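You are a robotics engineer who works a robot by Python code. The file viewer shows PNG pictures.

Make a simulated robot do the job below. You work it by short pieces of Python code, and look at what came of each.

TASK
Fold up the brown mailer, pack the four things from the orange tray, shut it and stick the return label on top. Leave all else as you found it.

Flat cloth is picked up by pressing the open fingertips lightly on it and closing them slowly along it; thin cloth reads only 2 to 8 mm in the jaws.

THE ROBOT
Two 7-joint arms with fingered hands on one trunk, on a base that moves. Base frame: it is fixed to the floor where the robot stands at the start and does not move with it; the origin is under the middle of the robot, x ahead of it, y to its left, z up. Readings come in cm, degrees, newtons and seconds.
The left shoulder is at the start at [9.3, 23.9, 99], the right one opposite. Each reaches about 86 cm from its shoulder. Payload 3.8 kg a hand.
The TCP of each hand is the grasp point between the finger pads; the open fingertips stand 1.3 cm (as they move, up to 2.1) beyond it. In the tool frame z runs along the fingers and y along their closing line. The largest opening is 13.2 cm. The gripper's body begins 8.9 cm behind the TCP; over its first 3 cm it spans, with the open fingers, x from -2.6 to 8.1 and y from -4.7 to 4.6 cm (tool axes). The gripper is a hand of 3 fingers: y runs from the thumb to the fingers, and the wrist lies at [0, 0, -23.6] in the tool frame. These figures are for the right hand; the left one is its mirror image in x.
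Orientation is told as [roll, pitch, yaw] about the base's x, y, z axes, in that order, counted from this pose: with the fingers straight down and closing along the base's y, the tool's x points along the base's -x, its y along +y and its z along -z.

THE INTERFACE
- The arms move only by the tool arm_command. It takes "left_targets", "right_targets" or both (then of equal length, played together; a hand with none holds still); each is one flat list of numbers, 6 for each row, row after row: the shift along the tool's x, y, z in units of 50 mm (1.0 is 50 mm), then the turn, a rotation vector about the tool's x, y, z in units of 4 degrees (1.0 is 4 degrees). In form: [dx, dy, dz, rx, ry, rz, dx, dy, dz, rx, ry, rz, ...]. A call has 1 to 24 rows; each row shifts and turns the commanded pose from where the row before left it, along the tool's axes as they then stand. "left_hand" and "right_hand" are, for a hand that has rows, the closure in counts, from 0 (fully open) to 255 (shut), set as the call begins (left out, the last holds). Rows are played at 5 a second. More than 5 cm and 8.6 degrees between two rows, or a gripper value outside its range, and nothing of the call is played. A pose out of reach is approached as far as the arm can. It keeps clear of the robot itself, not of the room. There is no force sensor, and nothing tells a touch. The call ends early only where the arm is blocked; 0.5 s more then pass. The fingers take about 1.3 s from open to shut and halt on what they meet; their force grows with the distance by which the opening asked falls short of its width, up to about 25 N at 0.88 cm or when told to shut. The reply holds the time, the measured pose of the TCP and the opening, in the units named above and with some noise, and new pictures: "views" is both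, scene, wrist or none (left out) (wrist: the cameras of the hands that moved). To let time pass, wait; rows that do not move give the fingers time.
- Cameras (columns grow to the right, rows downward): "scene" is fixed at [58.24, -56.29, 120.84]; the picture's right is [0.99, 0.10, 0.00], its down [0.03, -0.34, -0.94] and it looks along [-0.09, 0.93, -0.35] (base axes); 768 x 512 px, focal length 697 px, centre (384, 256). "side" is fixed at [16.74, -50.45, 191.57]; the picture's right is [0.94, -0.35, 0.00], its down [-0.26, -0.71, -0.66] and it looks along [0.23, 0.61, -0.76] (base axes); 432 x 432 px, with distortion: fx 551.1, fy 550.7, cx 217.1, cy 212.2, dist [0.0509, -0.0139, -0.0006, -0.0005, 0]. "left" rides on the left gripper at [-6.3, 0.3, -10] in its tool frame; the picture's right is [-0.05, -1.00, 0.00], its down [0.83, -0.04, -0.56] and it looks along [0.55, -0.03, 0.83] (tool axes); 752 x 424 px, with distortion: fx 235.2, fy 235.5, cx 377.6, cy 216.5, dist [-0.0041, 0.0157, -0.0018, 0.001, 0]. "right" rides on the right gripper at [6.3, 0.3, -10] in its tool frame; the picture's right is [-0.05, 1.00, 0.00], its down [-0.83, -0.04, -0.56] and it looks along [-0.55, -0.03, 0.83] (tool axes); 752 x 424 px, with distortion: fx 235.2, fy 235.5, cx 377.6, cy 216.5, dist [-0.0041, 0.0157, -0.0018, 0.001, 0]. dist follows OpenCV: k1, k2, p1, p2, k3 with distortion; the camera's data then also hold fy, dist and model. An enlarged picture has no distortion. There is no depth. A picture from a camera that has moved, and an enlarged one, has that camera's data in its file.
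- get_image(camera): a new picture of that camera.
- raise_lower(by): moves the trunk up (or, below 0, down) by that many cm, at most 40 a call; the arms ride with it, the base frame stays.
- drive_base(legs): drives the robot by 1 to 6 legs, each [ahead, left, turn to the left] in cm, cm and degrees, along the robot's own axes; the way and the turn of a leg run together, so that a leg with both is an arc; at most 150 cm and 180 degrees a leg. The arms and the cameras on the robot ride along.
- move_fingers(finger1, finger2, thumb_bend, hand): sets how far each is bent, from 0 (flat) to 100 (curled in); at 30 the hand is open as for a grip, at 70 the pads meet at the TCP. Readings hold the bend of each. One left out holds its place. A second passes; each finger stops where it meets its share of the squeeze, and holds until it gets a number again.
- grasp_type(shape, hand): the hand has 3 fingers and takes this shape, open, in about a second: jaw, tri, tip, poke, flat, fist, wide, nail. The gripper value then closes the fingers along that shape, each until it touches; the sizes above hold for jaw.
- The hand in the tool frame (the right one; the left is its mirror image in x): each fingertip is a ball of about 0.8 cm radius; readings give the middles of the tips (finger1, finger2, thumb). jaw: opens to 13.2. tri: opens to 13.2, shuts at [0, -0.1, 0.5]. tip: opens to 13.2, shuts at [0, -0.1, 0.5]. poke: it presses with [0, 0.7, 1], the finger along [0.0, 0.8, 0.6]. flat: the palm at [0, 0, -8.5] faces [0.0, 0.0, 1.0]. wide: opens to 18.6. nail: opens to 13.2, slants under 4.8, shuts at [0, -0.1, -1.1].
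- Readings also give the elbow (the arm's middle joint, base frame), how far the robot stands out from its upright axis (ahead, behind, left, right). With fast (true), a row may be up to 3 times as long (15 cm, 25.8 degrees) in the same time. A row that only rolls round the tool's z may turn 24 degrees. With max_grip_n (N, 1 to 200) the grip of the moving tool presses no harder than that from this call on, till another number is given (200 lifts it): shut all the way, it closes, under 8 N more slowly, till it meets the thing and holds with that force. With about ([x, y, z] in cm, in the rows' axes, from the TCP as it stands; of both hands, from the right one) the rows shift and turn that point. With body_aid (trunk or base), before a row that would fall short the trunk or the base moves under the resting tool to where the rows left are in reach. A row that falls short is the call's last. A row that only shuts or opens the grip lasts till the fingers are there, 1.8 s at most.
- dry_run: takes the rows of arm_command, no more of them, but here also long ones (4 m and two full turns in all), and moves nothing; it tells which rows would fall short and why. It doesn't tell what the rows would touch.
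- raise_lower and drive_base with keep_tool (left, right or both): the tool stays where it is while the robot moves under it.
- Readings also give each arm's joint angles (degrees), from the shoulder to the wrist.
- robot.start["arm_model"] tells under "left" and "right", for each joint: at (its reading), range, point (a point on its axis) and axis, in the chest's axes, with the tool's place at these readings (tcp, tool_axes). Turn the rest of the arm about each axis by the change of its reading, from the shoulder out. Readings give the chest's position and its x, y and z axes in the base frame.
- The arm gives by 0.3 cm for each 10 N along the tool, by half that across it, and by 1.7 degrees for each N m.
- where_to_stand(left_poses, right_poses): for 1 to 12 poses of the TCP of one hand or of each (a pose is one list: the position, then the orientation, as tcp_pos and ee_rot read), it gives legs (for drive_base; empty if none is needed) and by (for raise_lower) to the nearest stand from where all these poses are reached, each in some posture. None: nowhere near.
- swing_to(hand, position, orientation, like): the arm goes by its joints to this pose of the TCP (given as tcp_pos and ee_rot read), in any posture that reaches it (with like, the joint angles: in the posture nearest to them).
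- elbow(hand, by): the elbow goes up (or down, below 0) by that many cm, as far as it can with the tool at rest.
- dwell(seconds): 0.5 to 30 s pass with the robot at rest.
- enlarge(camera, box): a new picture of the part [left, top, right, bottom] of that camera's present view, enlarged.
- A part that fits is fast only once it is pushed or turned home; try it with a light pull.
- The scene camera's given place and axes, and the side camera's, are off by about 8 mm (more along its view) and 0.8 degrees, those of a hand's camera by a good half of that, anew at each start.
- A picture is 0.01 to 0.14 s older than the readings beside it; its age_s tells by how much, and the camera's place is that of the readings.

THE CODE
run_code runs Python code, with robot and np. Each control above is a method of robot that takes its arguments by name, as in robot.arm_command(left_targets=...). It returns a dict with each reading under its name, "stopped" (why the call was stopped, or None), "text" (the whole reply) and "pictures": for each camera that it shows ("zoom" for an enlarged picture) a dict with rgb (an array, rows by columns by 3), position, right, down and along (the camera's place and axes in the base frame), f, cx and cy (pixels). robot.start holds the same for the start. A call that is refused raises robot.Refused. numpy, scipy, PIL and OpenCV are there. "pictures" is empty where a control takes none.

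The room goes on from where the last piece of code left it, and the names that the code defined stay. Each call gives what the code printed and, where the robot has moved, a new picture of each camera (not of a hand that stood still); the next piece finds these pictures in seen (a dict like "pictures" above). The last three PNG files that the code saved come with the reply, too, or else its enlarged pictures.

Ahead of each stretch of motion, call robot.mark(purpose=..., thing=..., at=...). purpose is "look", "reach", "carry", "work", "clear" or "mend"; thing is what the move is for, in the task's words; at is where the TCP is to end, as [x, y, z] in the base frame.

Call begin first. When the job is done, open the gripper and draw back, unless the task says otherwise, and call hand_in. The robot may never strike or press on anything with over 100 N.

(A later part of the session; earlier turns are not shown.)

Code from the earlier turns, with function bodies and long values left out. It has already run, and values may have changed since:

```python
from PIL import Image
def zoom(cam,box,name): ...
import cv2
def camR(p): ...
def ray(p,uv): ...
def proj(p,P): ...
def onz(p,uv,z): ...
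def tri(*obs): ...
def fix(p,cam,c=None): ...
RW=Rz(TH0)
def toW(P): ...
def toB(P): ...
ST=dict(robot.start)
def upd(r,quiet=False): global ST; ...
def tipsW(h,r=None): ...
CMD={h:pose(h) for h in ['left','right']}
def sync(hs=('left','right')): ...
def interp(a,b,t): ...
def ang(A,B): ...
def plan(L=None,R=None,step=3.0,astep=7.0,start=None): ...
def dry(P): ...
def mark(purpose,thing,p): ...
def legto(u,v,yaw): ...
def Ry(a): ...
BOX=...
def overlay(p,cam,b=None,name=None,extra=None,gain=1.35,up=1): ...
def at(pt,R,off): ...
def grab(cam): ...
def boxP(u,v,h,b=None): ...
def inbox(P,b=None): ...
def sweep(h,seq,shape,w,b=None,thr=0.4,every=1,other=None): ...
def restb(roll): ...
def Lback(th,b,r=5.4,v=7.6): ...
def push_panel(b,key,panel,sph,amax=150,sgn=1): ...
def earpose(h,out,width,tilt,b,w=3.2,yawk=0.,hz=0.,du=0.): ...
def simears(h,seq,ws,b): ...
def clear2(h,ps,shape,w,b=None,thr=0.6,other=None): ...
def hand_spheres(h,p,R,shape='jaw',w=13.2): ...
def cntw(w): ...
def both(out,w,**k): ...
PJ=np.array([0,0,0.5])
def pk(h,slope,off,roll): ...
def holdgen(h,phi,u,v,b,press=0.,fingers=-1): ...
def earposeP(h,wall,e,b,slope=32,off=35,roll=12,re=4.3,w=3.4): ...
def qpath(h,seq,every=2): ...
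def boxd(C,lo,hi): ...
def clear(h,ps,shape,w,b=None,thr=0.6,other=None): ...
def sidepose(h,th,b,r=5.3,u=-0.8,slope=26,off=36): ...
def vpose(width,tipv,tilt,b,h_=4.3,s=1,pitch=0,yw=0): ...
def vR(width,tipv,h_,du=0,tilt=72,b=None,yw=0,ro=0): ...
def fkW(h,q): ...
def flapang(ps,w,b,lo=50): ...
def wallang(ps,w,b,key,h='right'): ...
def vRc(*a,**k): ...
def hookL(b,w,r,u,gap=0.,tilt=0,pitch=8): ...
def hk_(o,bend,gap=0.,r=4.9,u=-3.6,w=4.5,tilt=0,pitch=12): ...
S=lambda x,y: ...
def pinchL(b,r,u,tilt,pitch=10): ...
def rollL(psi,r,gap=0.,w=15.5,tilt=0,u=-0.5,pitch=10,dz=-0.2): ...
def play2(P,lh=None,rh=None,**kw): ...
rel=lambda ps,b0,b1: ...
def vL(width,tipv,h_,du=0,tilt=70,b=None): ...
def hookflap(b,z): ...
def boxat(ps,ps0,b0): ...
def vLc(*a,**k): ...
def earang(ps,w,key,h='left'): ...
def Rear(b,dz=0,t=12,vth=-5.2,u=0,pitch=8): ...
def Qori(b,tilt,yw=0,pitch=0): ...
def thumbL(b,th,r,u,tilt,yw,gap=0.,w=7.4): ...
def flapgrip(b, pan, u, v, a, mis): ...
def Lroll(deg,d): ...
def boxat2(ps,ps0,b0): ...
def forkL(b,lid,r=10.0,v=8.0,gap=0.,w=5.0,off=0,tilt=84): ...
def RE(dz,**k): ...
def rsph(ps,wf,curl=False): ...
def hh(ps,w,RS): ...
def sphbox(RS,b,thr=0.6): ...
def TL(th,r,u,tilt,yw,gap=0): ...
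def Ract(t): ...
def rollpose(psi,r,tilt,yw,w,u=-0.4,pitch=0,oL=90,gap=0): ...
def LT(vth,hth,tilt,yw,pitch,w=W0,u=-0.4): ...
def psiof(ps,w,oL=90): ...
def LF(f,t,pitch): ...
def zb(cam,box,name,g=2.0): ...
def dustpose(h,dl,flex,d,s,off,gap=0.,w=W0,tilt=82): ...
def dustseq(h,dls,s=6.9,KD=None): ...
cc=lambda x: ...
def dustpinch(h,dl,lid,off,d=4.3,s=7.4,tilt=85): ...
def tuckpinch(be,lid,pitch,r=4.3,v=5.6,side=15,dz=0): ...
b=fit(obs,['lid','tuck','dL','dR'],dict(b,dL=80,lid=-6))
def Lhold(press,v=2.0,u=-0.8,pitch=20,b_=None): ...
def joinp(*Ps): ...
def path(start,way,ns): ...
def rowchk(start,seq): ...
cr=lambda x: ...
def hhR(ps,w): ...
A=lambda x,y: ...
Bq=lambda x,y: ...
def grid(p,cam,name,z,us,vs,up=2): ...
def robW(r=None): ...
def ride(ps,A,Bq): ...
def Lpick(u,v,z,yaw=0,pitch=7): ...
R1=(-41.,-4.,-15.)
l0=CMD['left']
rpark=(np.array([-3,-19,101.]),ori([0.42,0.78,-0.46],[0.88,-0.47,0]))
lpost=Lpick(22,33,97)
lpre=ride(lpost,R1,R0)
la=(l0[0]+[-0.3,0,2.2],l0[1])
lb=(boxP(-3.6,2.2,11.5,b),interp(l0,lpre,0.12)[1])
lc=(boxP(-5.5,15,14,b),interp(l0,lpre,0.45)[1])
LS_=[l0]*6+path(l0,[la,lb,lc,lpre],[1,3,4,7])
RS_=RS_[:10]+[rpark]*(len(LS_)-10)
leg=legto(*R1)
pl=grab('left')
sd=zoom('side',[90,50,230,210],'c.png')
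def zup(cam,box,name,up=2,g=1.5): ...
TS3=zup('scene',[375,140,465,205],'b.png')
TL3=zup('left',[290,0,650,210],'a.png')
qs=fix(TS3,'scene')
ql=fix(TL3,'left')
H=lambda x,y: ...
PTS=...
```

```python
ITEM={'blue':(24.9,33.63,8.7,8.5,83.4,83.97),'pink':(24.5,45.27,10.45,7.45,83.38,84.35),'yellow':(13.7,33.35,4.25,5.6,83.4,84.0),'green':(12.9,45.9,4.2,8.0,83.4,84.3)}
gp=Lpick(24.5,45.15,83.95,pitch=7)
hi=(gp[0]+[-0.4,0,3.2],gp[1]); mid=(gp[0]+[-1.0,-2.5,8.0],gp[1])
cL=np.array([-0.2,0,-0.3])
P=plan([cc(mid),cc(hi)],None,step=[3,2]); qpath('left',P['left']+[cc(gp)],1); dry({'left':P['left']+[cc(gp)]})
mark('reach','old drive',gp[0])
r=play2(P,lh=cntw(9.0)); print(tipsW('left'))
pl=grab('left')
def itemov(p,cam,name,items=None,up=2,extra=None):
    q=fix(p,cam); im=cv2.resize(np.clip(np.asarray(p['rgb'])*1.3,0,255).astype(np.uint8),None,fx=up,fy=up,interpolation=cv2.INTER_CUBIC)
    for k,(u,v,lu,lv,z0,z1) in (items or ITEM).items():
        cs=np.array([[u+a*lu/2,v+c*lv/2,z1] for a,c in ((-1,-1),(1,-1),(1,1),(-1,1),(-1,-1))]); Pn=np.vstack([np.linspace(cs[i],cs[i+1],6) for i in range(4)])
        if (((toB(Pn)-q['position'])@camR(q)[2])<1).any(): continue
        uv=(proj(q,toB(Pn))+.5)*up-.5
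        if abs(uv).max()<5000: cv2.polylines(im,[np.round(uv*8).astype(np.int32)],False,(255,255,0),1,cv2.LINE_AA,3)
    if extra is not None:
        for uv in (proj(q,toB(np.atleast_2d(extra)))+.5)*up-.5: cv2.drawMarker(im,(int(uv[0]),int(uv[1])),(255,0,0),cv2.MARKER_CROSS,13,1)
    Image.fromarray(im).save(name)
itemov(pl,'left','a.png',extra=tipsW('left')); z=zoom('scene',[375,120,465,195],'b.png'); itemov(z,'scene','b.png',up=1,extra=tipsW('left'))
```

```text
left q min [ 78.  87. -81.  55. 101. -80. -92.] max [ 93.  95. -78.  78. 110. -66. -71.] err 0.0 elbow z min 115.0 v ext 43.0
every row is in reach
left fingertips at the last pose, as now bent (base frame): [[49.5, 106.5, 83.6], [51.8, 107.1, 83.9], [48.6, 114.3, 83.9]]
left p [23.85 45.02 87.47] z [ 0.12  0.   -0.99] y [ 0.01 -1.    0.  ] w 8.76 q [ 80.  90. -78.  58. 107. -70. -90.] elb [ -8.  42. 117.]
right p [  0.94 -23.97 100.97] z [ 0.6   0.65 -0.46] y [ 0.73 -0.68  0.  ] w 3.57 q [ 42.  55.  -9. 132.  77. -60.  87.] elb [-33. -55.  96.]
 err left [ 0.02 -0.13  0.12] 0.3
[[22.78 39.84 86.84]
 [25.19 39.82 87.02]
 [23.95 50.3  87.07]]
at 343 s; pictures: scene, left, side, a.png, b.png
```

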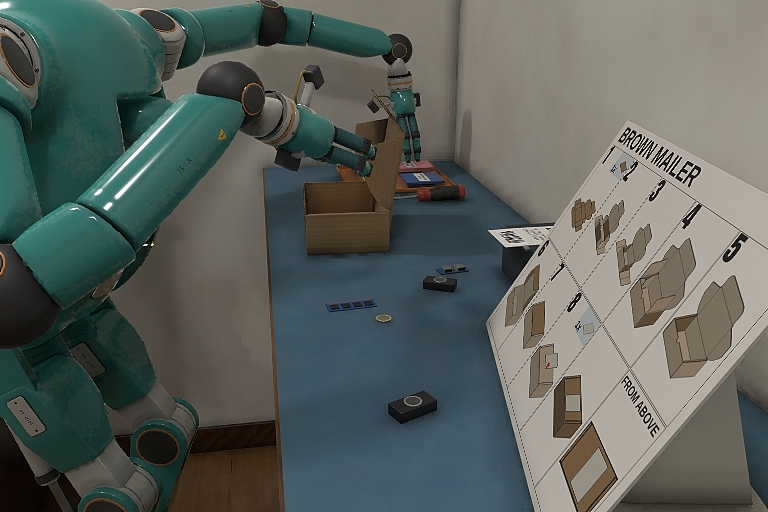

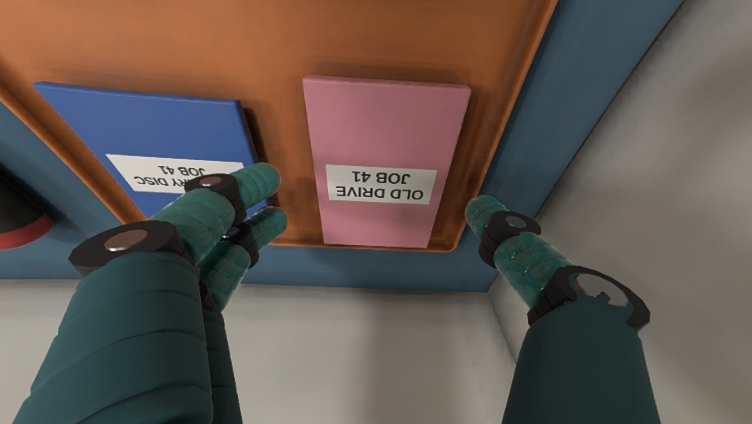

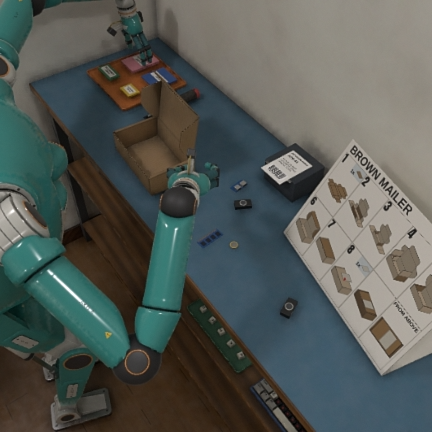

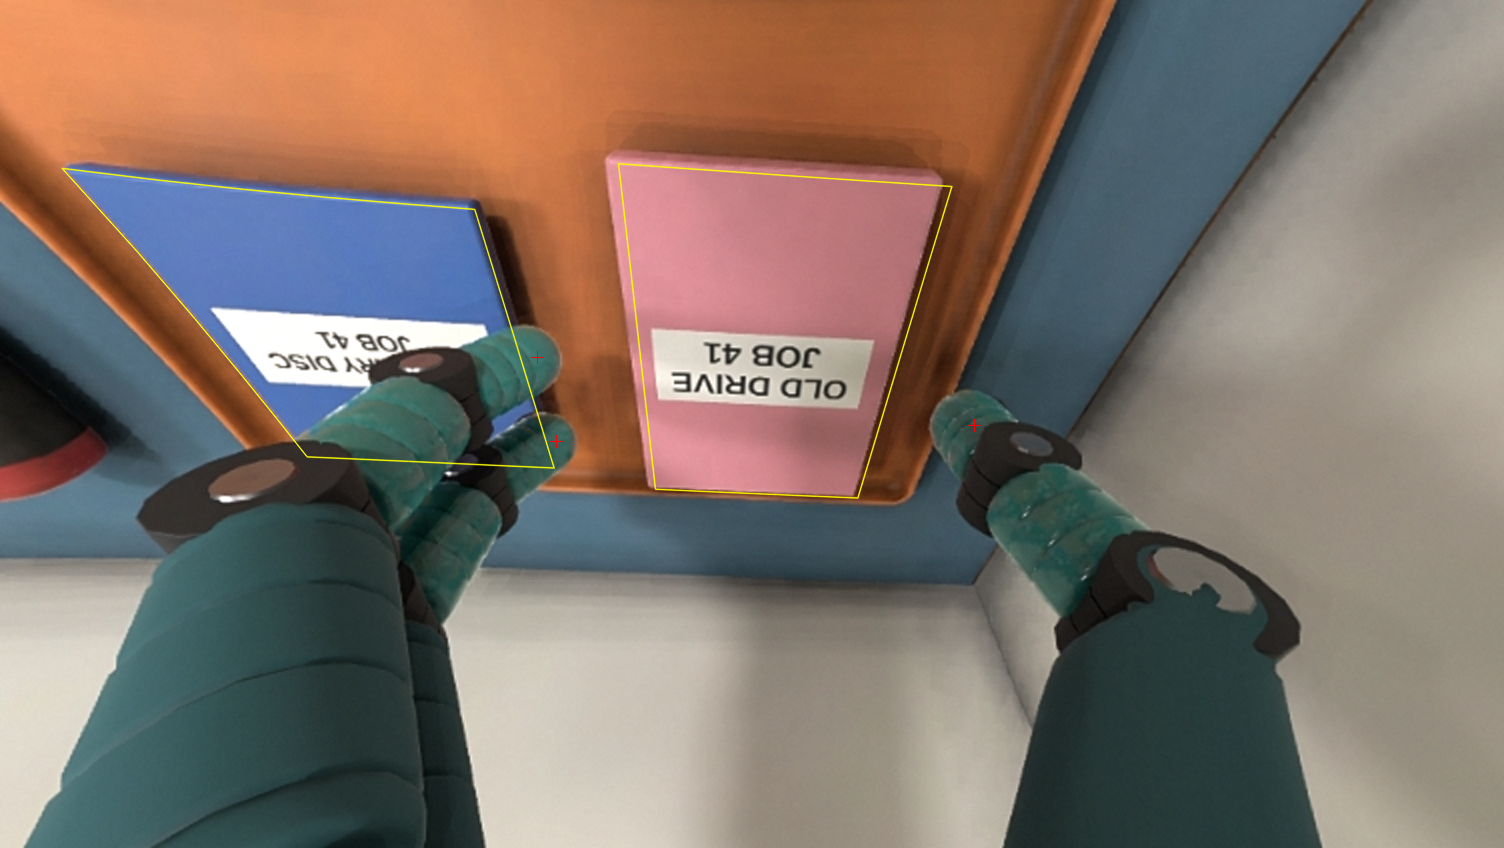

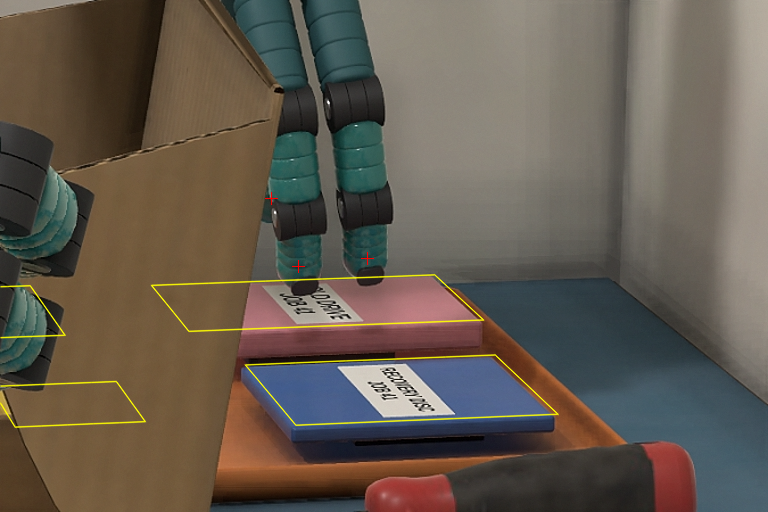

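```python
cL=np.array([0,0.1,-0.12]); gp=Lpick(24.45,45.08,83.87,pitch=7)
r=play2(plan([cc(gp)],None,step=1.6),quiet=True); print(tipsW('left'))
r=play2({'left':[cc(gp)]},lh=255,max_grip_n=14,quiet=True); print(ST['left_width'],tipsW('left'))
mark('carry','old drive',boxP(0.2,0,1.5,b))
u1=(CMD['left'][0]+[0,0,0.8],gp[1]); u2=(CMD['left'][0]+[-1.0,-0.5,3.5],gp[1])
r=play2(plan([u1,u2],None,step=[0.8,1.5])); print(ST['left_width'])
z=zoom('scene',[375,120,465,195],'b.png')
```

```text
[[23.33 39.92 83.75]
 [25.74 39.9  83.92]
 [24.49 50.39 84.  ]]
6.99 [[23.31 40.88 83.72]
 [25.72 40.94 83.89]
 [24.36 49.71 84.02]]
left p [23.31 44.66 87.87] z [ 0.12  0.   -0.99] y [ 0.01 -1.   -0.  ] w 6.99 q [ 81.  92. -80.  61. 108. -69. -88.] elb [ -9.  42. 118.]
right p [  0.94 -23.97 100.95] z [ 0.6   0.65 -0.46] y [ 0.73 -0.68  0.  ] w 3.57 q [ 42.  55.  -9. 132.  77. -60.  87.] elb [-34. -55.  97.]
 err left [-0.08 -0.02  0.12] 0.3
6.99
at 347 s; pictures: scene, left, side, b.png
```

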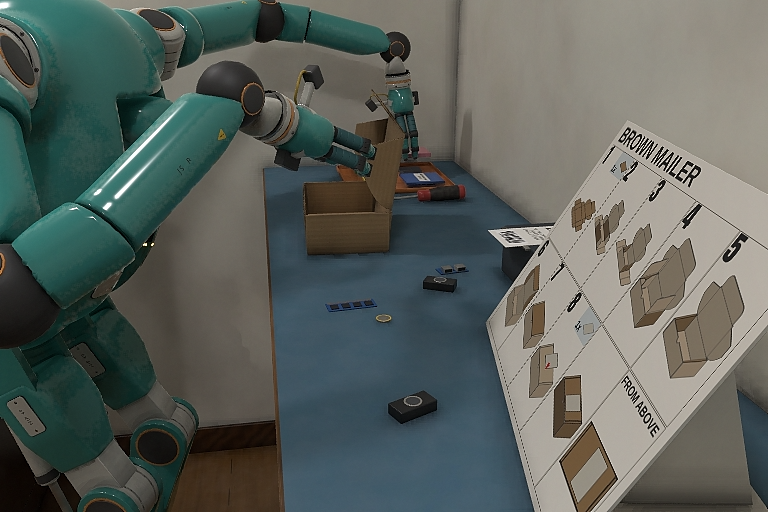

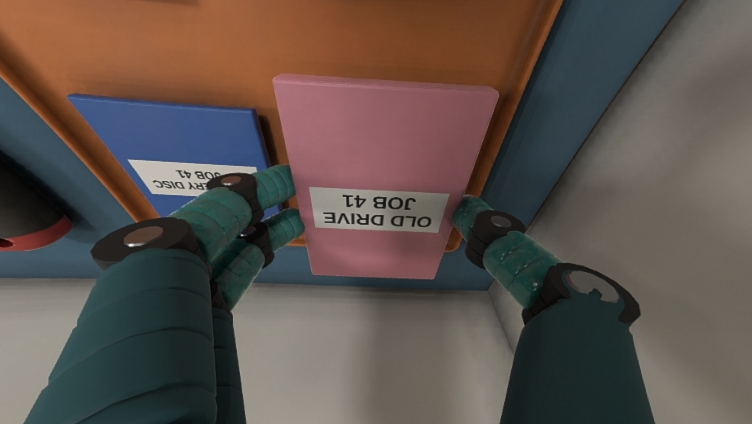

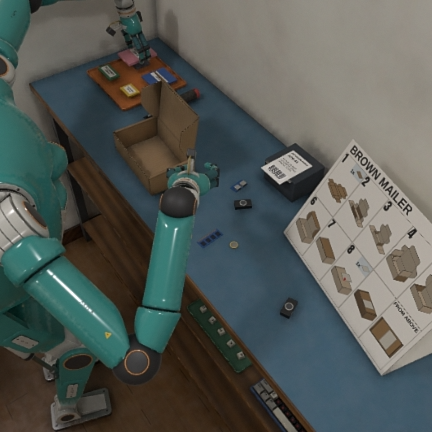

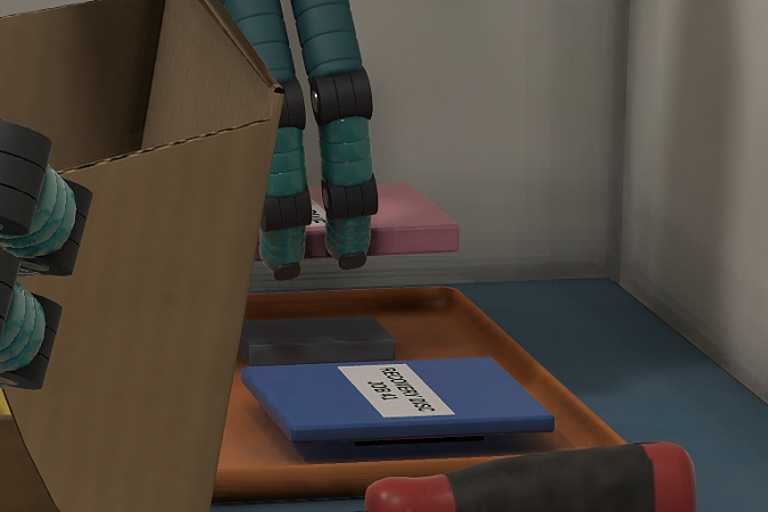

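```python
from scipy.interpolate import CubicSpline,PchipInterpolator
def spl(start,pts,R1,step=3.5,ease=True,rfrac=(0,1)):
    Pn=np.vstack([start[0]]+[np.array(p,float) for p in pts]); s=np.r_[0,np.cumsum(np.linalg.norm(np.diff(Pn,axis=0),axis=1))]
    f=PchipInterpolator(s,Pn); d=f(np.linspace(0,s[-1],300)); L=np.r_[0,np.cumsum(np.linalg.norm(np.diff(d,axis=0),axis=1))]
    n=max(2,int(np.ceil(L[-1]/step))+(1 if ease else 0),int(np.ceil(ang(start[1],R1)/(rfrac[1]-rfrac[0])/7.2))+1); w=np.ones(n)
    if ease and n>3: w[0]=w[-1]=0.55
    t=np.cumsum(w)/w.sum()
    return [(np.array([np.interp(x*L[-1],L,d[:,k]) for k in range(3)]),interp((Pn[0],start[1]),(Pn[0],R1),float(np.clip((x-rfrac[0])/(rfrac[1]-rfrac[0]),0,1)))[1]) for x in t]
def itemclr(seq,lu,lv,th,bb,thr=1.5,R0_=None):
    R0_=gp[1] if R0_ is None else R0_; out=[]
    G=np.array([[a*lu/2,c*lv/2,-th/2] for a in (-1,-.5,0,.5,1) for c in (-1,-.5,0,.5,1)])
    for i,(p,R) in enumerate(seq):
        C=p+R@PJ+G@(R@R0_.T).T; d=sphbox((C,np.zeros(len(C)),['it']*len(C)),bb,thr); d.pop('base',None)
        if d: print('   item',i,{k:v[1] for k,v in d.items()})
b.update(u=3.1,v=1.4,lid=-6.3,dL=77,dR=75,tuck=46); BOX.update(b)
def Lbox(u,v,z,pitch=7):
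    p=boxP(u,v,0,b); return Lpick(p[0],p[1],z,yaw=b['yaw'],pitch=pitch)
hv=Lbox(0.2,0,91.6)
SQ=spl(CMD['left'],[(13,37,92.5),(-1.5,22,93.5),(-3.6,11,93.3),(-1.2,3.6,93),hv[0]],hv[1],step=3.8)
print(len(SQ),rowchk(CMD['left'],SQ)); sweep('left',SQ,'wide',7.2,b,thr=2.5); itemclr(SQ,10.45,7.45,1.0,b,2.3)
qpath('left',SQ); dry({'left':SQ})
```

```text
17 (np.float64(3.7), np.float64(0.1))
   item 16 {'lid': 1.97}
left q min [  37.   53.  -80.   68.   76. -115.  -85.] max [ 86. 119. -13. 144. 107. -67.   8.] err 0.4 elbow z min 104.0 v ext 47.0
left hand would fall short: row 17 (row 17: joint 1, 2 at its end (1 is at the shoulder); short by 1.1 cm and 0.0 degrees; another posture of the arm reaches the last pose; with body_aid the robot looks for a place from which the rows are in reach)
left fingertips at the last pose, as now bent (base frame): [[40.4, 58.4, 91.5], [42.7, 58.9, 91.8], [39.6, 67.2, 91.7]]
at 347 s; pictures: scene, side
```

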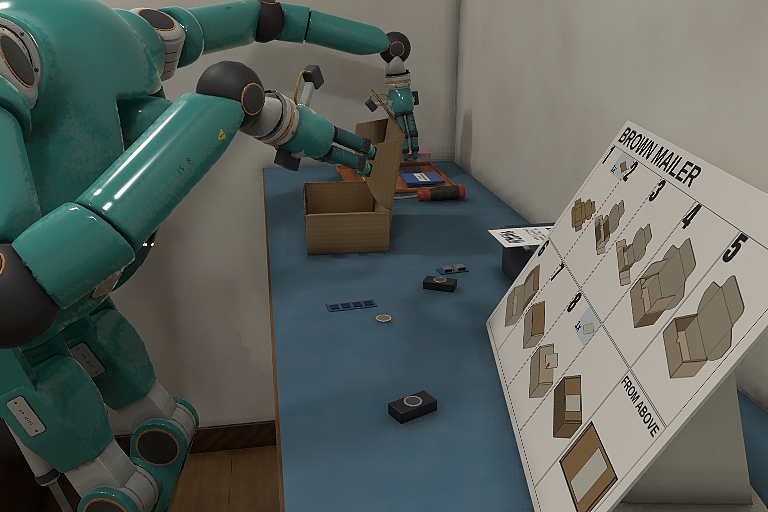

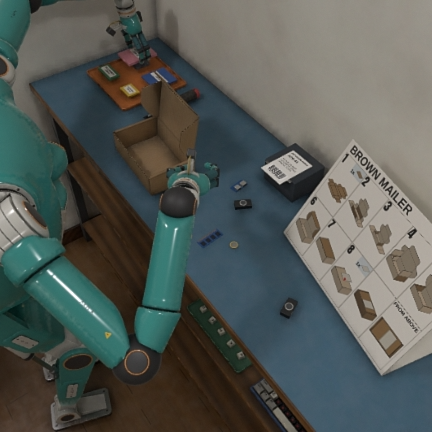

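```python
def repitch(SQ,pit):
    out=[]
    for (p,R),x in zip(SQ,pit):
        t=p+R@PJ; Rn=Ry(x)@R; out.append(at(t,Rn,PJ))
    return out
def route(start,end,dp=5,uf=-1.0,z=92.6,first=(13,37,92.0)):
    SQ=spl(start,([first] if first else [])+[(uf+1.2,22,z),(uf,11.5,z),(uf+1.6,4.2,z-0.2),end[0]],end[1],step=3.8)
    v=np.array([p[1] for p,R in SQ]); pit=dp*np.interp(v,[end[0][1],7,20,36],[0,1,1,0]); return repitch(SQ,pit)
for dp,uf in ((5,-1.0),(8,-1.0),(10,-0.5)):
    SQ=route(CMD['left'],hv,dp,uf); print(dp,uf,len(SQ),rowchk(CMD['left'],SQ)); sweep('left',SQ,'wide',7.2,b,thr=2.0); itemclr(SQ,10.45,7.45,1.0,b,1.8)
    qpath('left',SQ,1); dry({'left':SQ+[Lbox(0.2,0,87.5),Lbox(0.2,0,83.4)]})
```

```text
5 -1.0 16 (np.float64(3.7), np.float64(2.9))
left q min [ 81.  68. -80.  68.  87. -86. -85.] max [ 99. 116. -71. 139. 107. -67.   4.] err 0.0 elbow z min 118.0 v ext 47.0
every row is in reach
left fingertips at the last pose, as now bent (base frame): [[40.4, 58.4, 83.3], [42.7, 58.9, 83.6], [39.6, 67.2, 83.5]]
8 -1.0 16 (np.float64(3.7), np.float64(4.6))
left q min [ 81.  68. -80.  68.  87. -85. -85.] max [ 99. 116. -71. 136. 107. -67.   4.] err 0.0 elbow z min 118.0 v ext 47.0
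every row is in reach
left fingertips at the last pose, as now bent (base frame): [[40.4, 58.4, 83.2], [42.7, 58.9, 83.5], [39.6, 67.2, 83.5]]
10 -0.5 16 (np.float64(3.6), np.float64(5.9))
   item 11 {'bL': 1.68, 'iL': 1.68}
   item 12 {'oL': 1.8, 'bL': 1.64, 'iL': 1.64}
left q min [ 81.  68. -80.  68.  87. -85. -85.] max [100. 115. -71. 133. 107. -67.   4.] err 0.0 elbow z min 118.0 v ext 47.0
every row is in reach
left fingertips at the last pose, as now bent (base frame): [[40.4, 58.4, 83.3], [42.7, 58.9, 83.5], [39.6, 67.2, 83.5]]
at 347 s; pictures: scene, side
```

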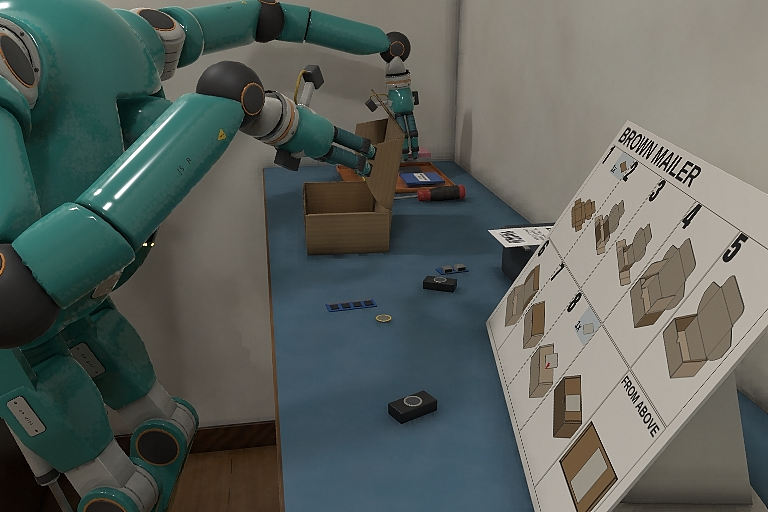

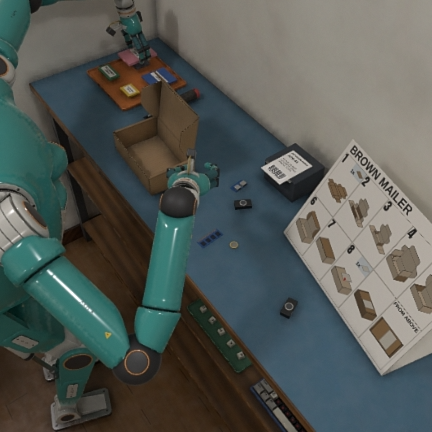

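```python
def slow(start,SQ,vmax=15,fac=1.6):
    s=[start]+SQ; w=np.array([fac if s[i+1][0][1]<vmax else 1 for i in range(len(SQ))],float); c=np.r_[0,np.cumsum(w)]; n=int(np.ceil(c[-1])); out=[]
    for x in np.linspace(0,c[-1],n+1)[1:]:
        i=min(np.searchsorted(c,x,side='left')-1,len(SQ)-1); out.append(interp(s[i],s[i+1],(x-c[i])/w[i]))
    return out
cLb=np.array([-0.1,0.1,-0.3]); hvc=(hv[0]+cLb,hv[1])
SQ=slow(CMD['left'],route(CMD['left'],hvc,6,-1.3)); print(len(SQ))
r=play2({'left':SQ}); print(ST['left_width'],inbox(tipsW('left'),b))
pl=grab('left'); pr=grab('right'); overlay(pl,'left',b,'a.png',up=2); z=zoom('right',[170,40,400,240],'b.png'); overlay(z,'right',b,'b.png')
```

```text
19
left p [ 3.17  1.4  91.9 ] z [ 0.12 -0.01 -0.99] y [-0.04 -1.    0.  ] w 7.01 q [ 99.  68. -73. 127.  87. -86.   4.] elb [  0.  31. 118.]
right p [  0.97 -23.97 100.96] z [ 0.6   0.65 -0.46] y [ 0.73 -0.68  0.  ] w 3.57 q [ 42.  55.  -9. 132.  77. -60.  88.] elb [-33. -55.  97.]
 err left [ 0.03 -0.1   0.1 ] 0.1
7.01 [[-1.07 -4.23  9.09]
 [ 1.35 -4.18  9.26]
 [ 0.11  4.51  9.38]]
at 351 s; pictures: scene, left, side, a.png, b.png
```

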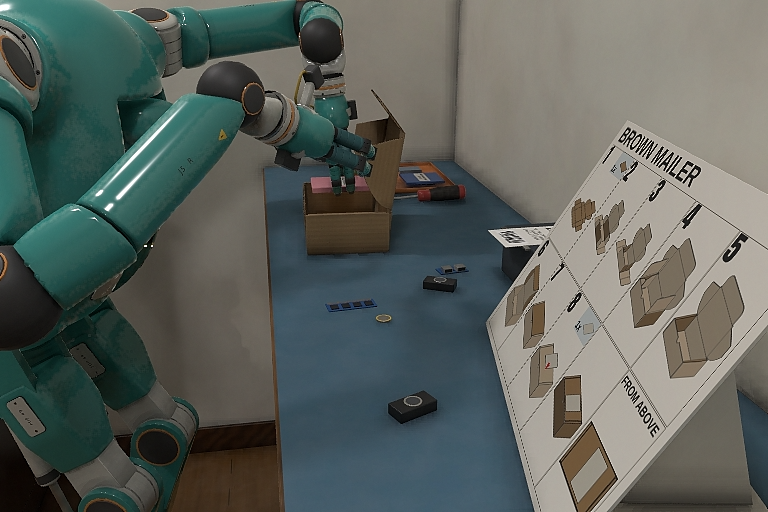

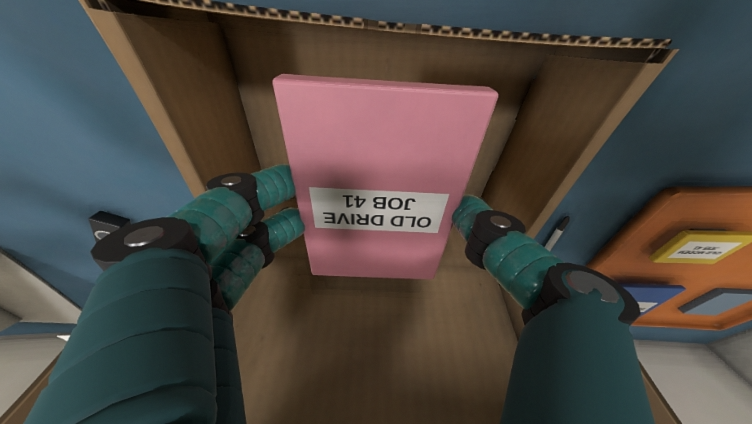

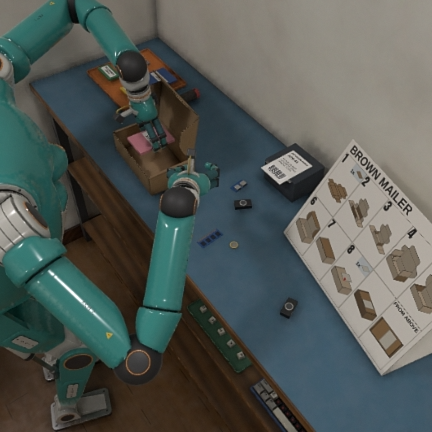

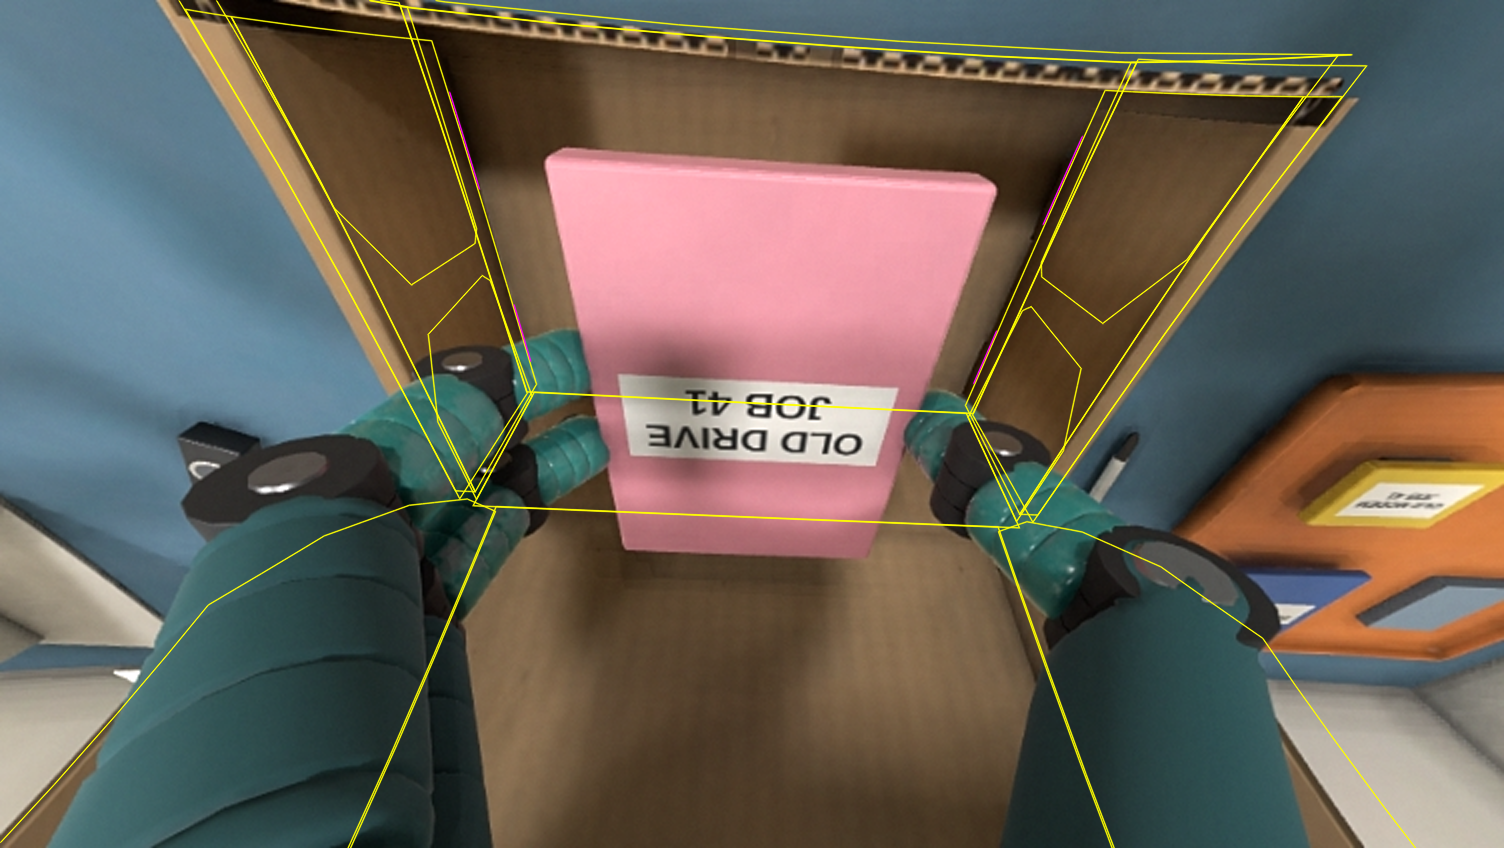

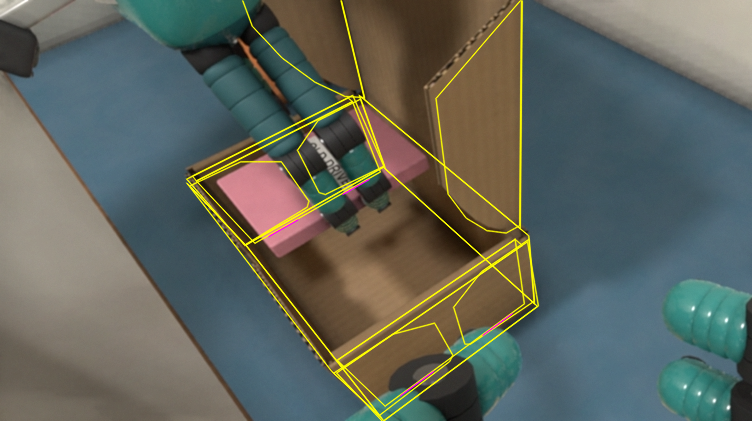

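```python
b.update(u=3.2,F=89); BOX.update(b); cLb=np.array([-0.03,0.1,-0.15]); cb=lambda x:(x[0]+cLb,x[1])
P=plan([cb(Lbox(0.25,0,85.0)),cb(Lbox(0.25,0,83.5))],None,step=[2.2,0.8])
r=play2(P,quiet=True); print(tipsW('left'))
mark('clear','old drive',boxP(0.2,0,9,b))
r=play2({'left':[CMD['left']]},lh=cntw(9.7),quiet=True); print(ST['left_width'])
pl=grab('left'); overlay(pl,'left',b,'a.png',up=2); z=zoom('right',[170,40,400,240],'b.png')
```

```text
[[ 1.94 -2.77 83.28]
 [ 4.36 -2.8  83.46]
 [ 3.43  5.93 83.56]]
9.88
at 354 s; pictures: scene, left, side, a.png, b.png
```

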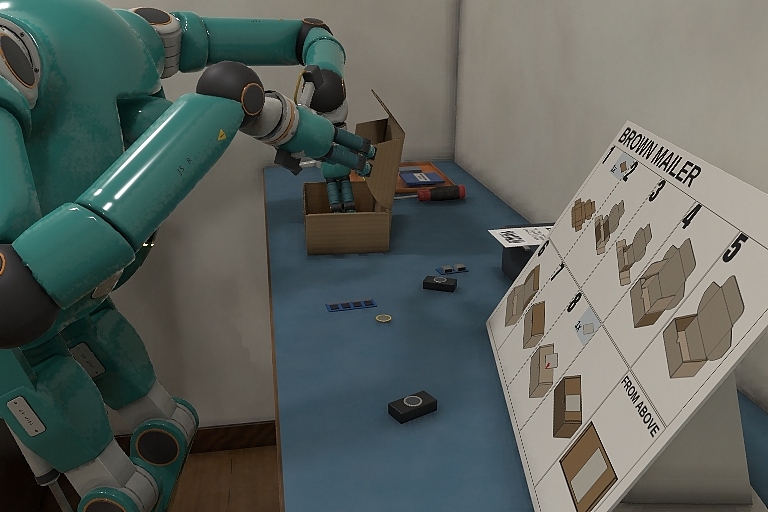

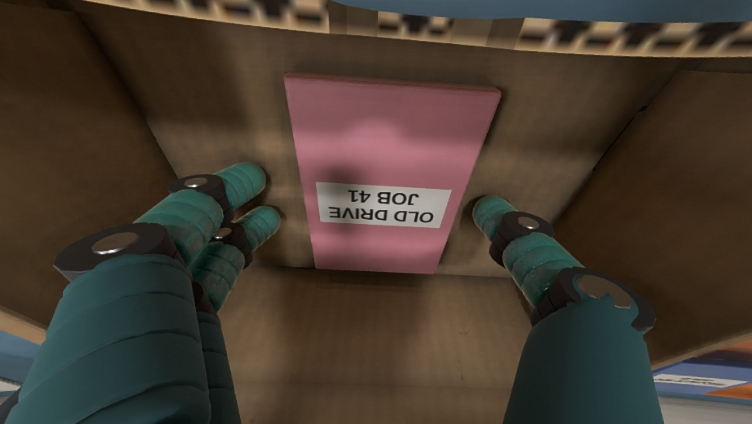

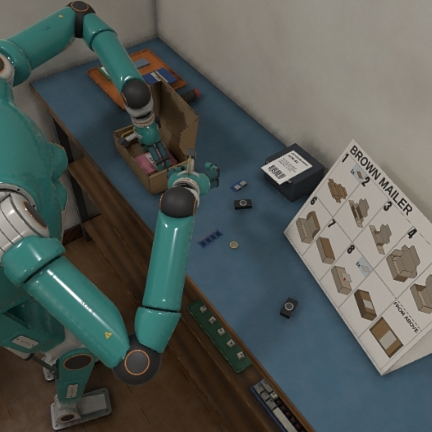

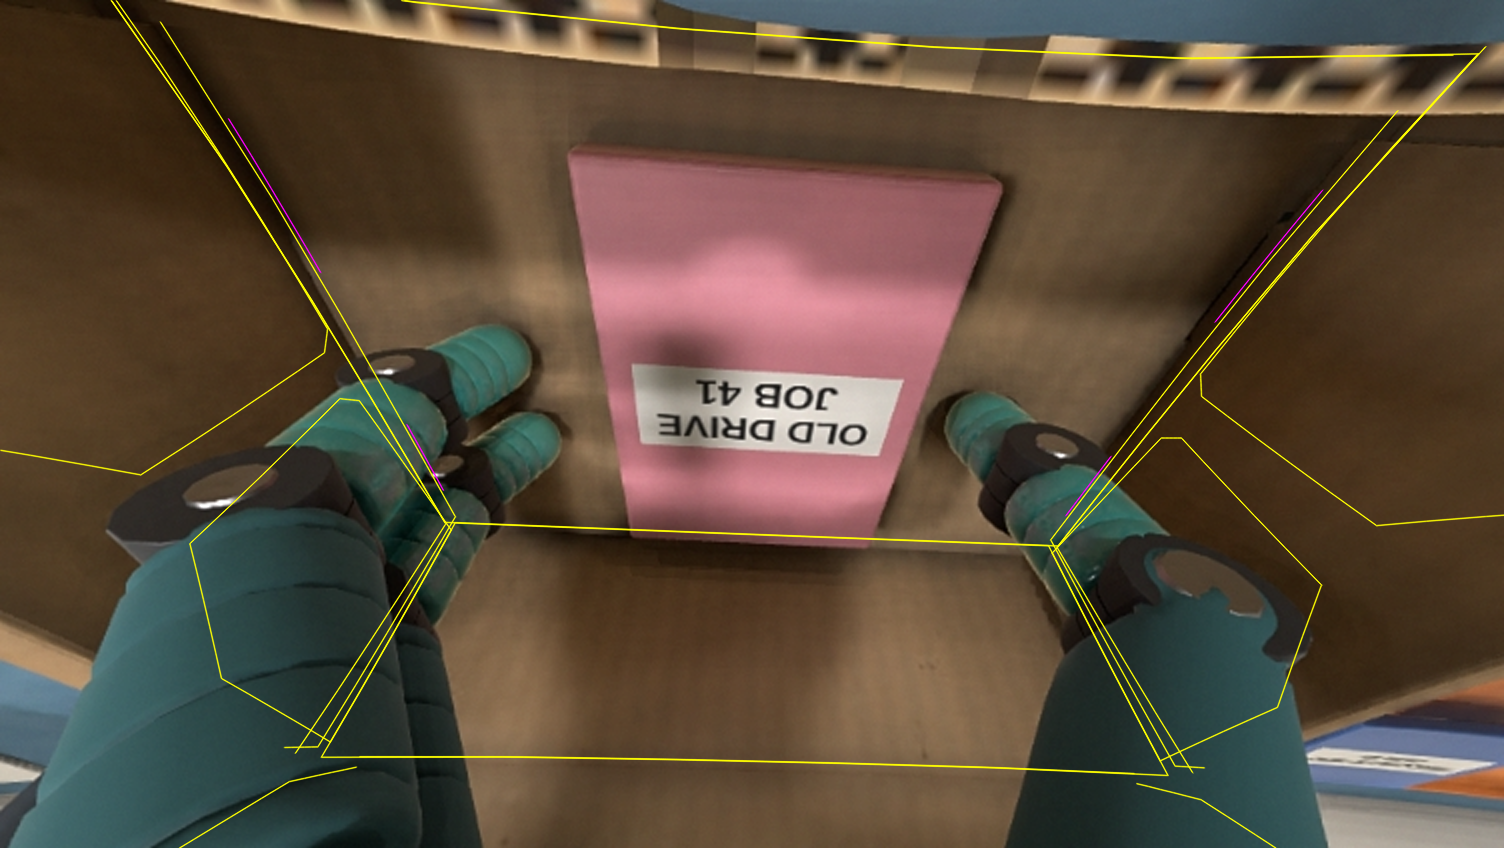

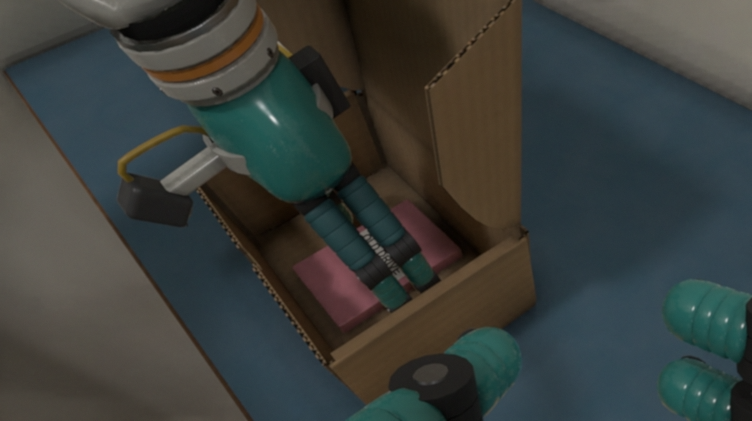

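```python
cT=np.array([0.0,0.1,-0.12]); ct=lambda x:(x[0]+cT,x[1])
def back(start,g,dp=5,uf=-0.3,z=92.4):
    p0=start[0]; hi=g[0]+[-0.3,0,2.6]
    mid=[(g[0][0]-0.45*(g[0][0]-uf),g[0][1]-0.3*(g[0][1]-22),92.0)]
    SQ=spl(start,[p0+[-0.3,0,4.5],(min(p0[0],1.6),p0[1]+1.2,z-0.5),(uf,9.5,z+0.2),(uf+1.3,22,z+0.3)]+mid+[g[0]+[-1.2,-0.3,5.5],hi],g[1],step=3.6)
    v=np.array([p[1] for p,R in SQ]); pit=dp*np.interp(v,[p0[1]+0.3,7,20,g[0][1]-1],[0,1,1,0])
    return repitch(SQ,pit)+[(g[0]+[-0.1,0,1.1],g[1]),(g[0]+[0,0,0.3],g[1]),g]
gp=Lpick(24.85,33.72,83.66,pitch=5)
SQ=back(CMD['left'],ct(gp)); print(len(SQ),rowchk(CMD['left'],SQ)); sweep('left',SQ[:-3],'wide',9.9,b,thr=1.8); qpath('left',SQ,1); dry({'left':SQ})
mark('reach','recovery disc',gp[0])
r=play2({'left':SQ}); print(tipsW('left'))
pl=grab('left'); itemov(pl,'left','a.png',{'b':ITEM['blue']},extra=tipsW('left')); z=zoom('scene',[375,140,465,205],'b.png')
```

```text
21 (np.float64(3.4), np.float64(3.1))
   left 17 {'tray': ('f1_tip', 1.11)}
left q min [ 82.  65. -79.  69.  78. -85. -72.] max [ 98. 112. -71. 137. 100. -69.   5.] err 0.0 elbow z min 114.0 v ext 46.0
every row is in reach
left fingertips at the last pose, as now bent (base frame): [[53.4, 93.7, 83.5], [55.7, 94.5, 83.7], [51.6, 105.1, 83.7]]
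left p [24.73 33.65 84.08] z [ 0.09  0.   -1.  ] y [-0. -1. -0.] w 9.63 q [ 81.  83. -76.  69.  99. -70. -71.] elb [ -5.  40. 115.]
right p [  0.94 -23.97 100.96] z [ 0.6   0.65 -0.46] y [ 0.73 -0.68  0.  ] w 3.57 q [ 42.  55.  -9. 132.  77. -60.  87.] elb [-33. -55.  97.]
 err left [-0.08 -0.17  0.04] 0.2
[[23.63 27.98 83.48]
 [25.91 28.01 83.64]
 [24.75 39.37 83.76]]
at 359 s; pictures: scene, left, side, a.png, b.png
```

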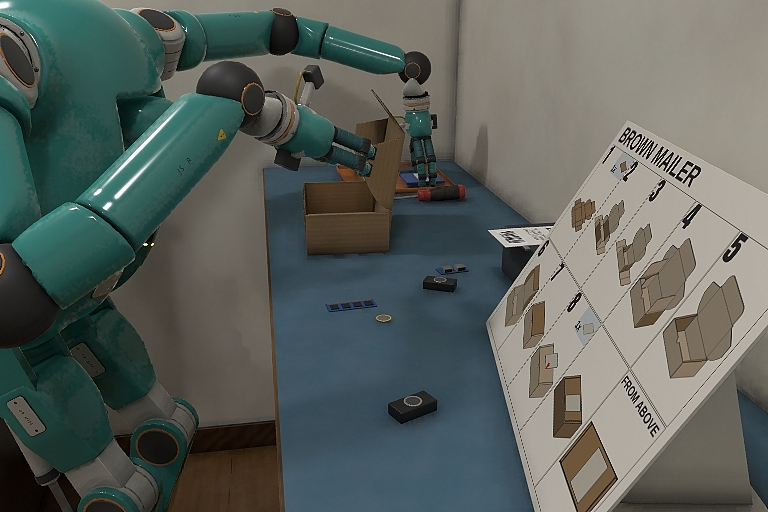

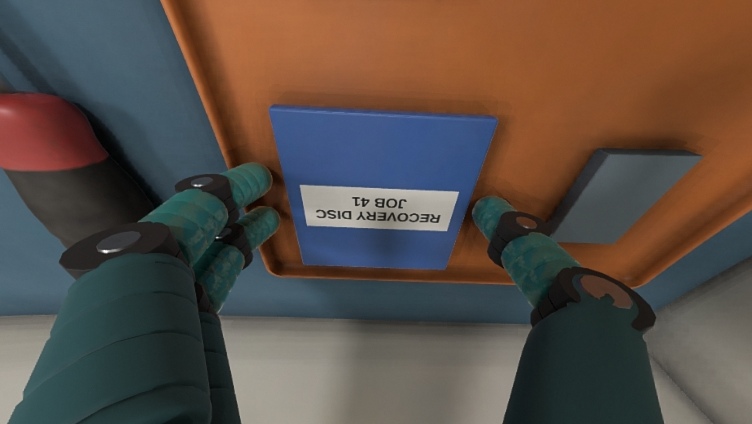

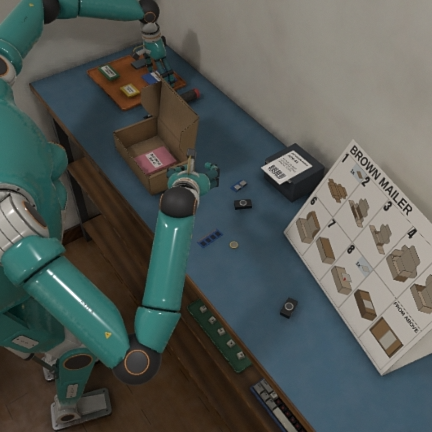

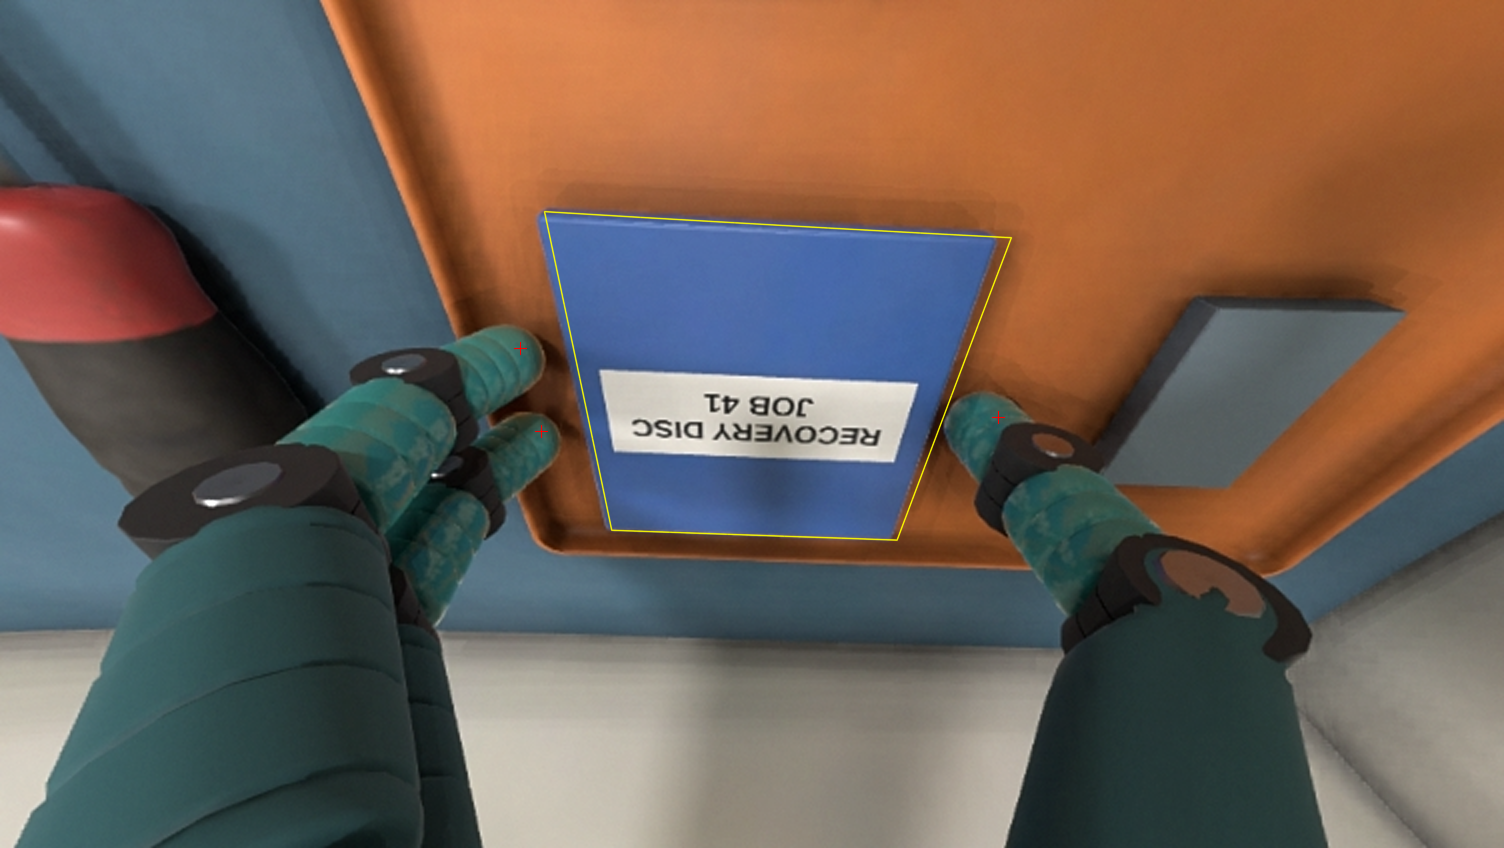

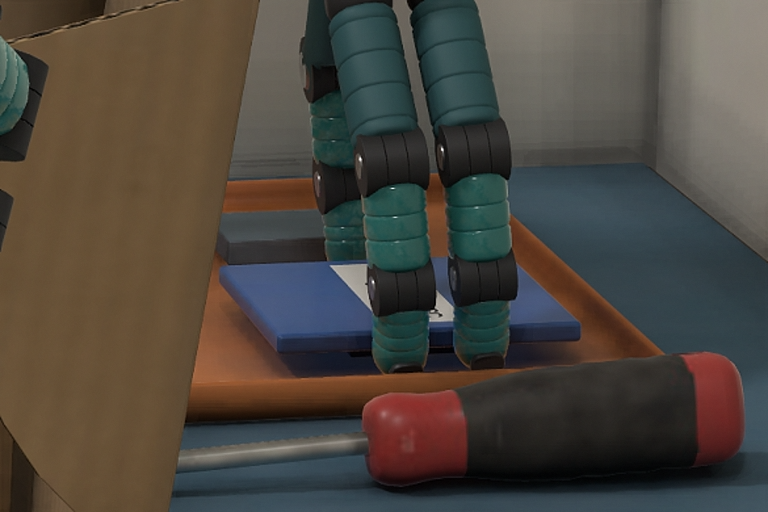

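```python
def grip_lift(name,wexp,dest):
    r=play2({'left':[CMD['left']]},lh=255,max_grip_n=12,quiet=True); print(ST['left_width'],tipsW('left').round(2).tolist())
    assert abs(ST['left_width']-wexp)<0.8
    mark('carry',name,dest[0]); p,R=CMD['left']
    r=play2({'left':[(p+[0,0,0.8],R),(p+[-0.2,0,2.0],R)]},quiet=True); print(ST['left_width']); assert abs(ST['left_width']-wexp)<0.8
hv=Lbox(0.25,0.15,91.3,pitch=5); grip_lift('recovery disc',8.2,hv)
SQ=slow(CMD['left'],route(CMD['left'],cb(hv),4,-0.8,first=(17,31,91.5))); print(len(SQ),rowchk(CMD['left'],SQ)); sweep('left',SQ,'wide',8.3,b,thr=1.8); itemclr(SQ,8.7,8.5,0.6,b,1.8)
r=play2({'left':SQ}); print(ST['left_width'],inbox(tipsW('left'),b))
z=zoom('scene',[290,140,400,215],'b.png')
```

```text
7.93 [[23.49, 28.95, 83.51], [25.99, 28.94, 83.73], [24.79, 38.72, 83.71]]
7.9
18 (np.float64(3.6), np.float64(1.5))
left p [ 3.33  1.58 91.85] z [ 0.09 -0.01 -1.  ] y [-0.03 -1.    0.  ] w 7.89 q [ 97.  68. -72. 125.  88. -86.   2.] elb [ -0.  32. 117.]
right p [  0.95 -23.98 100.96] z [ 0.6   0.65 -0.46] y [ 0.73 -0.68 -0.  ] w 3.57 q [ 42.  55.  -9. 132.  77. -60.  87.] elb [-33. -55.  97.]
 err left [-0.05 -0.06  0.2 ] 0.4
7.89 [[-1.   -4.38  9.08]
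 [ 1.36 -4.48  9.28]
 [ 0.15  5.28  9.21]]
at 365 s; pictures: scene, left, side, b.png
```

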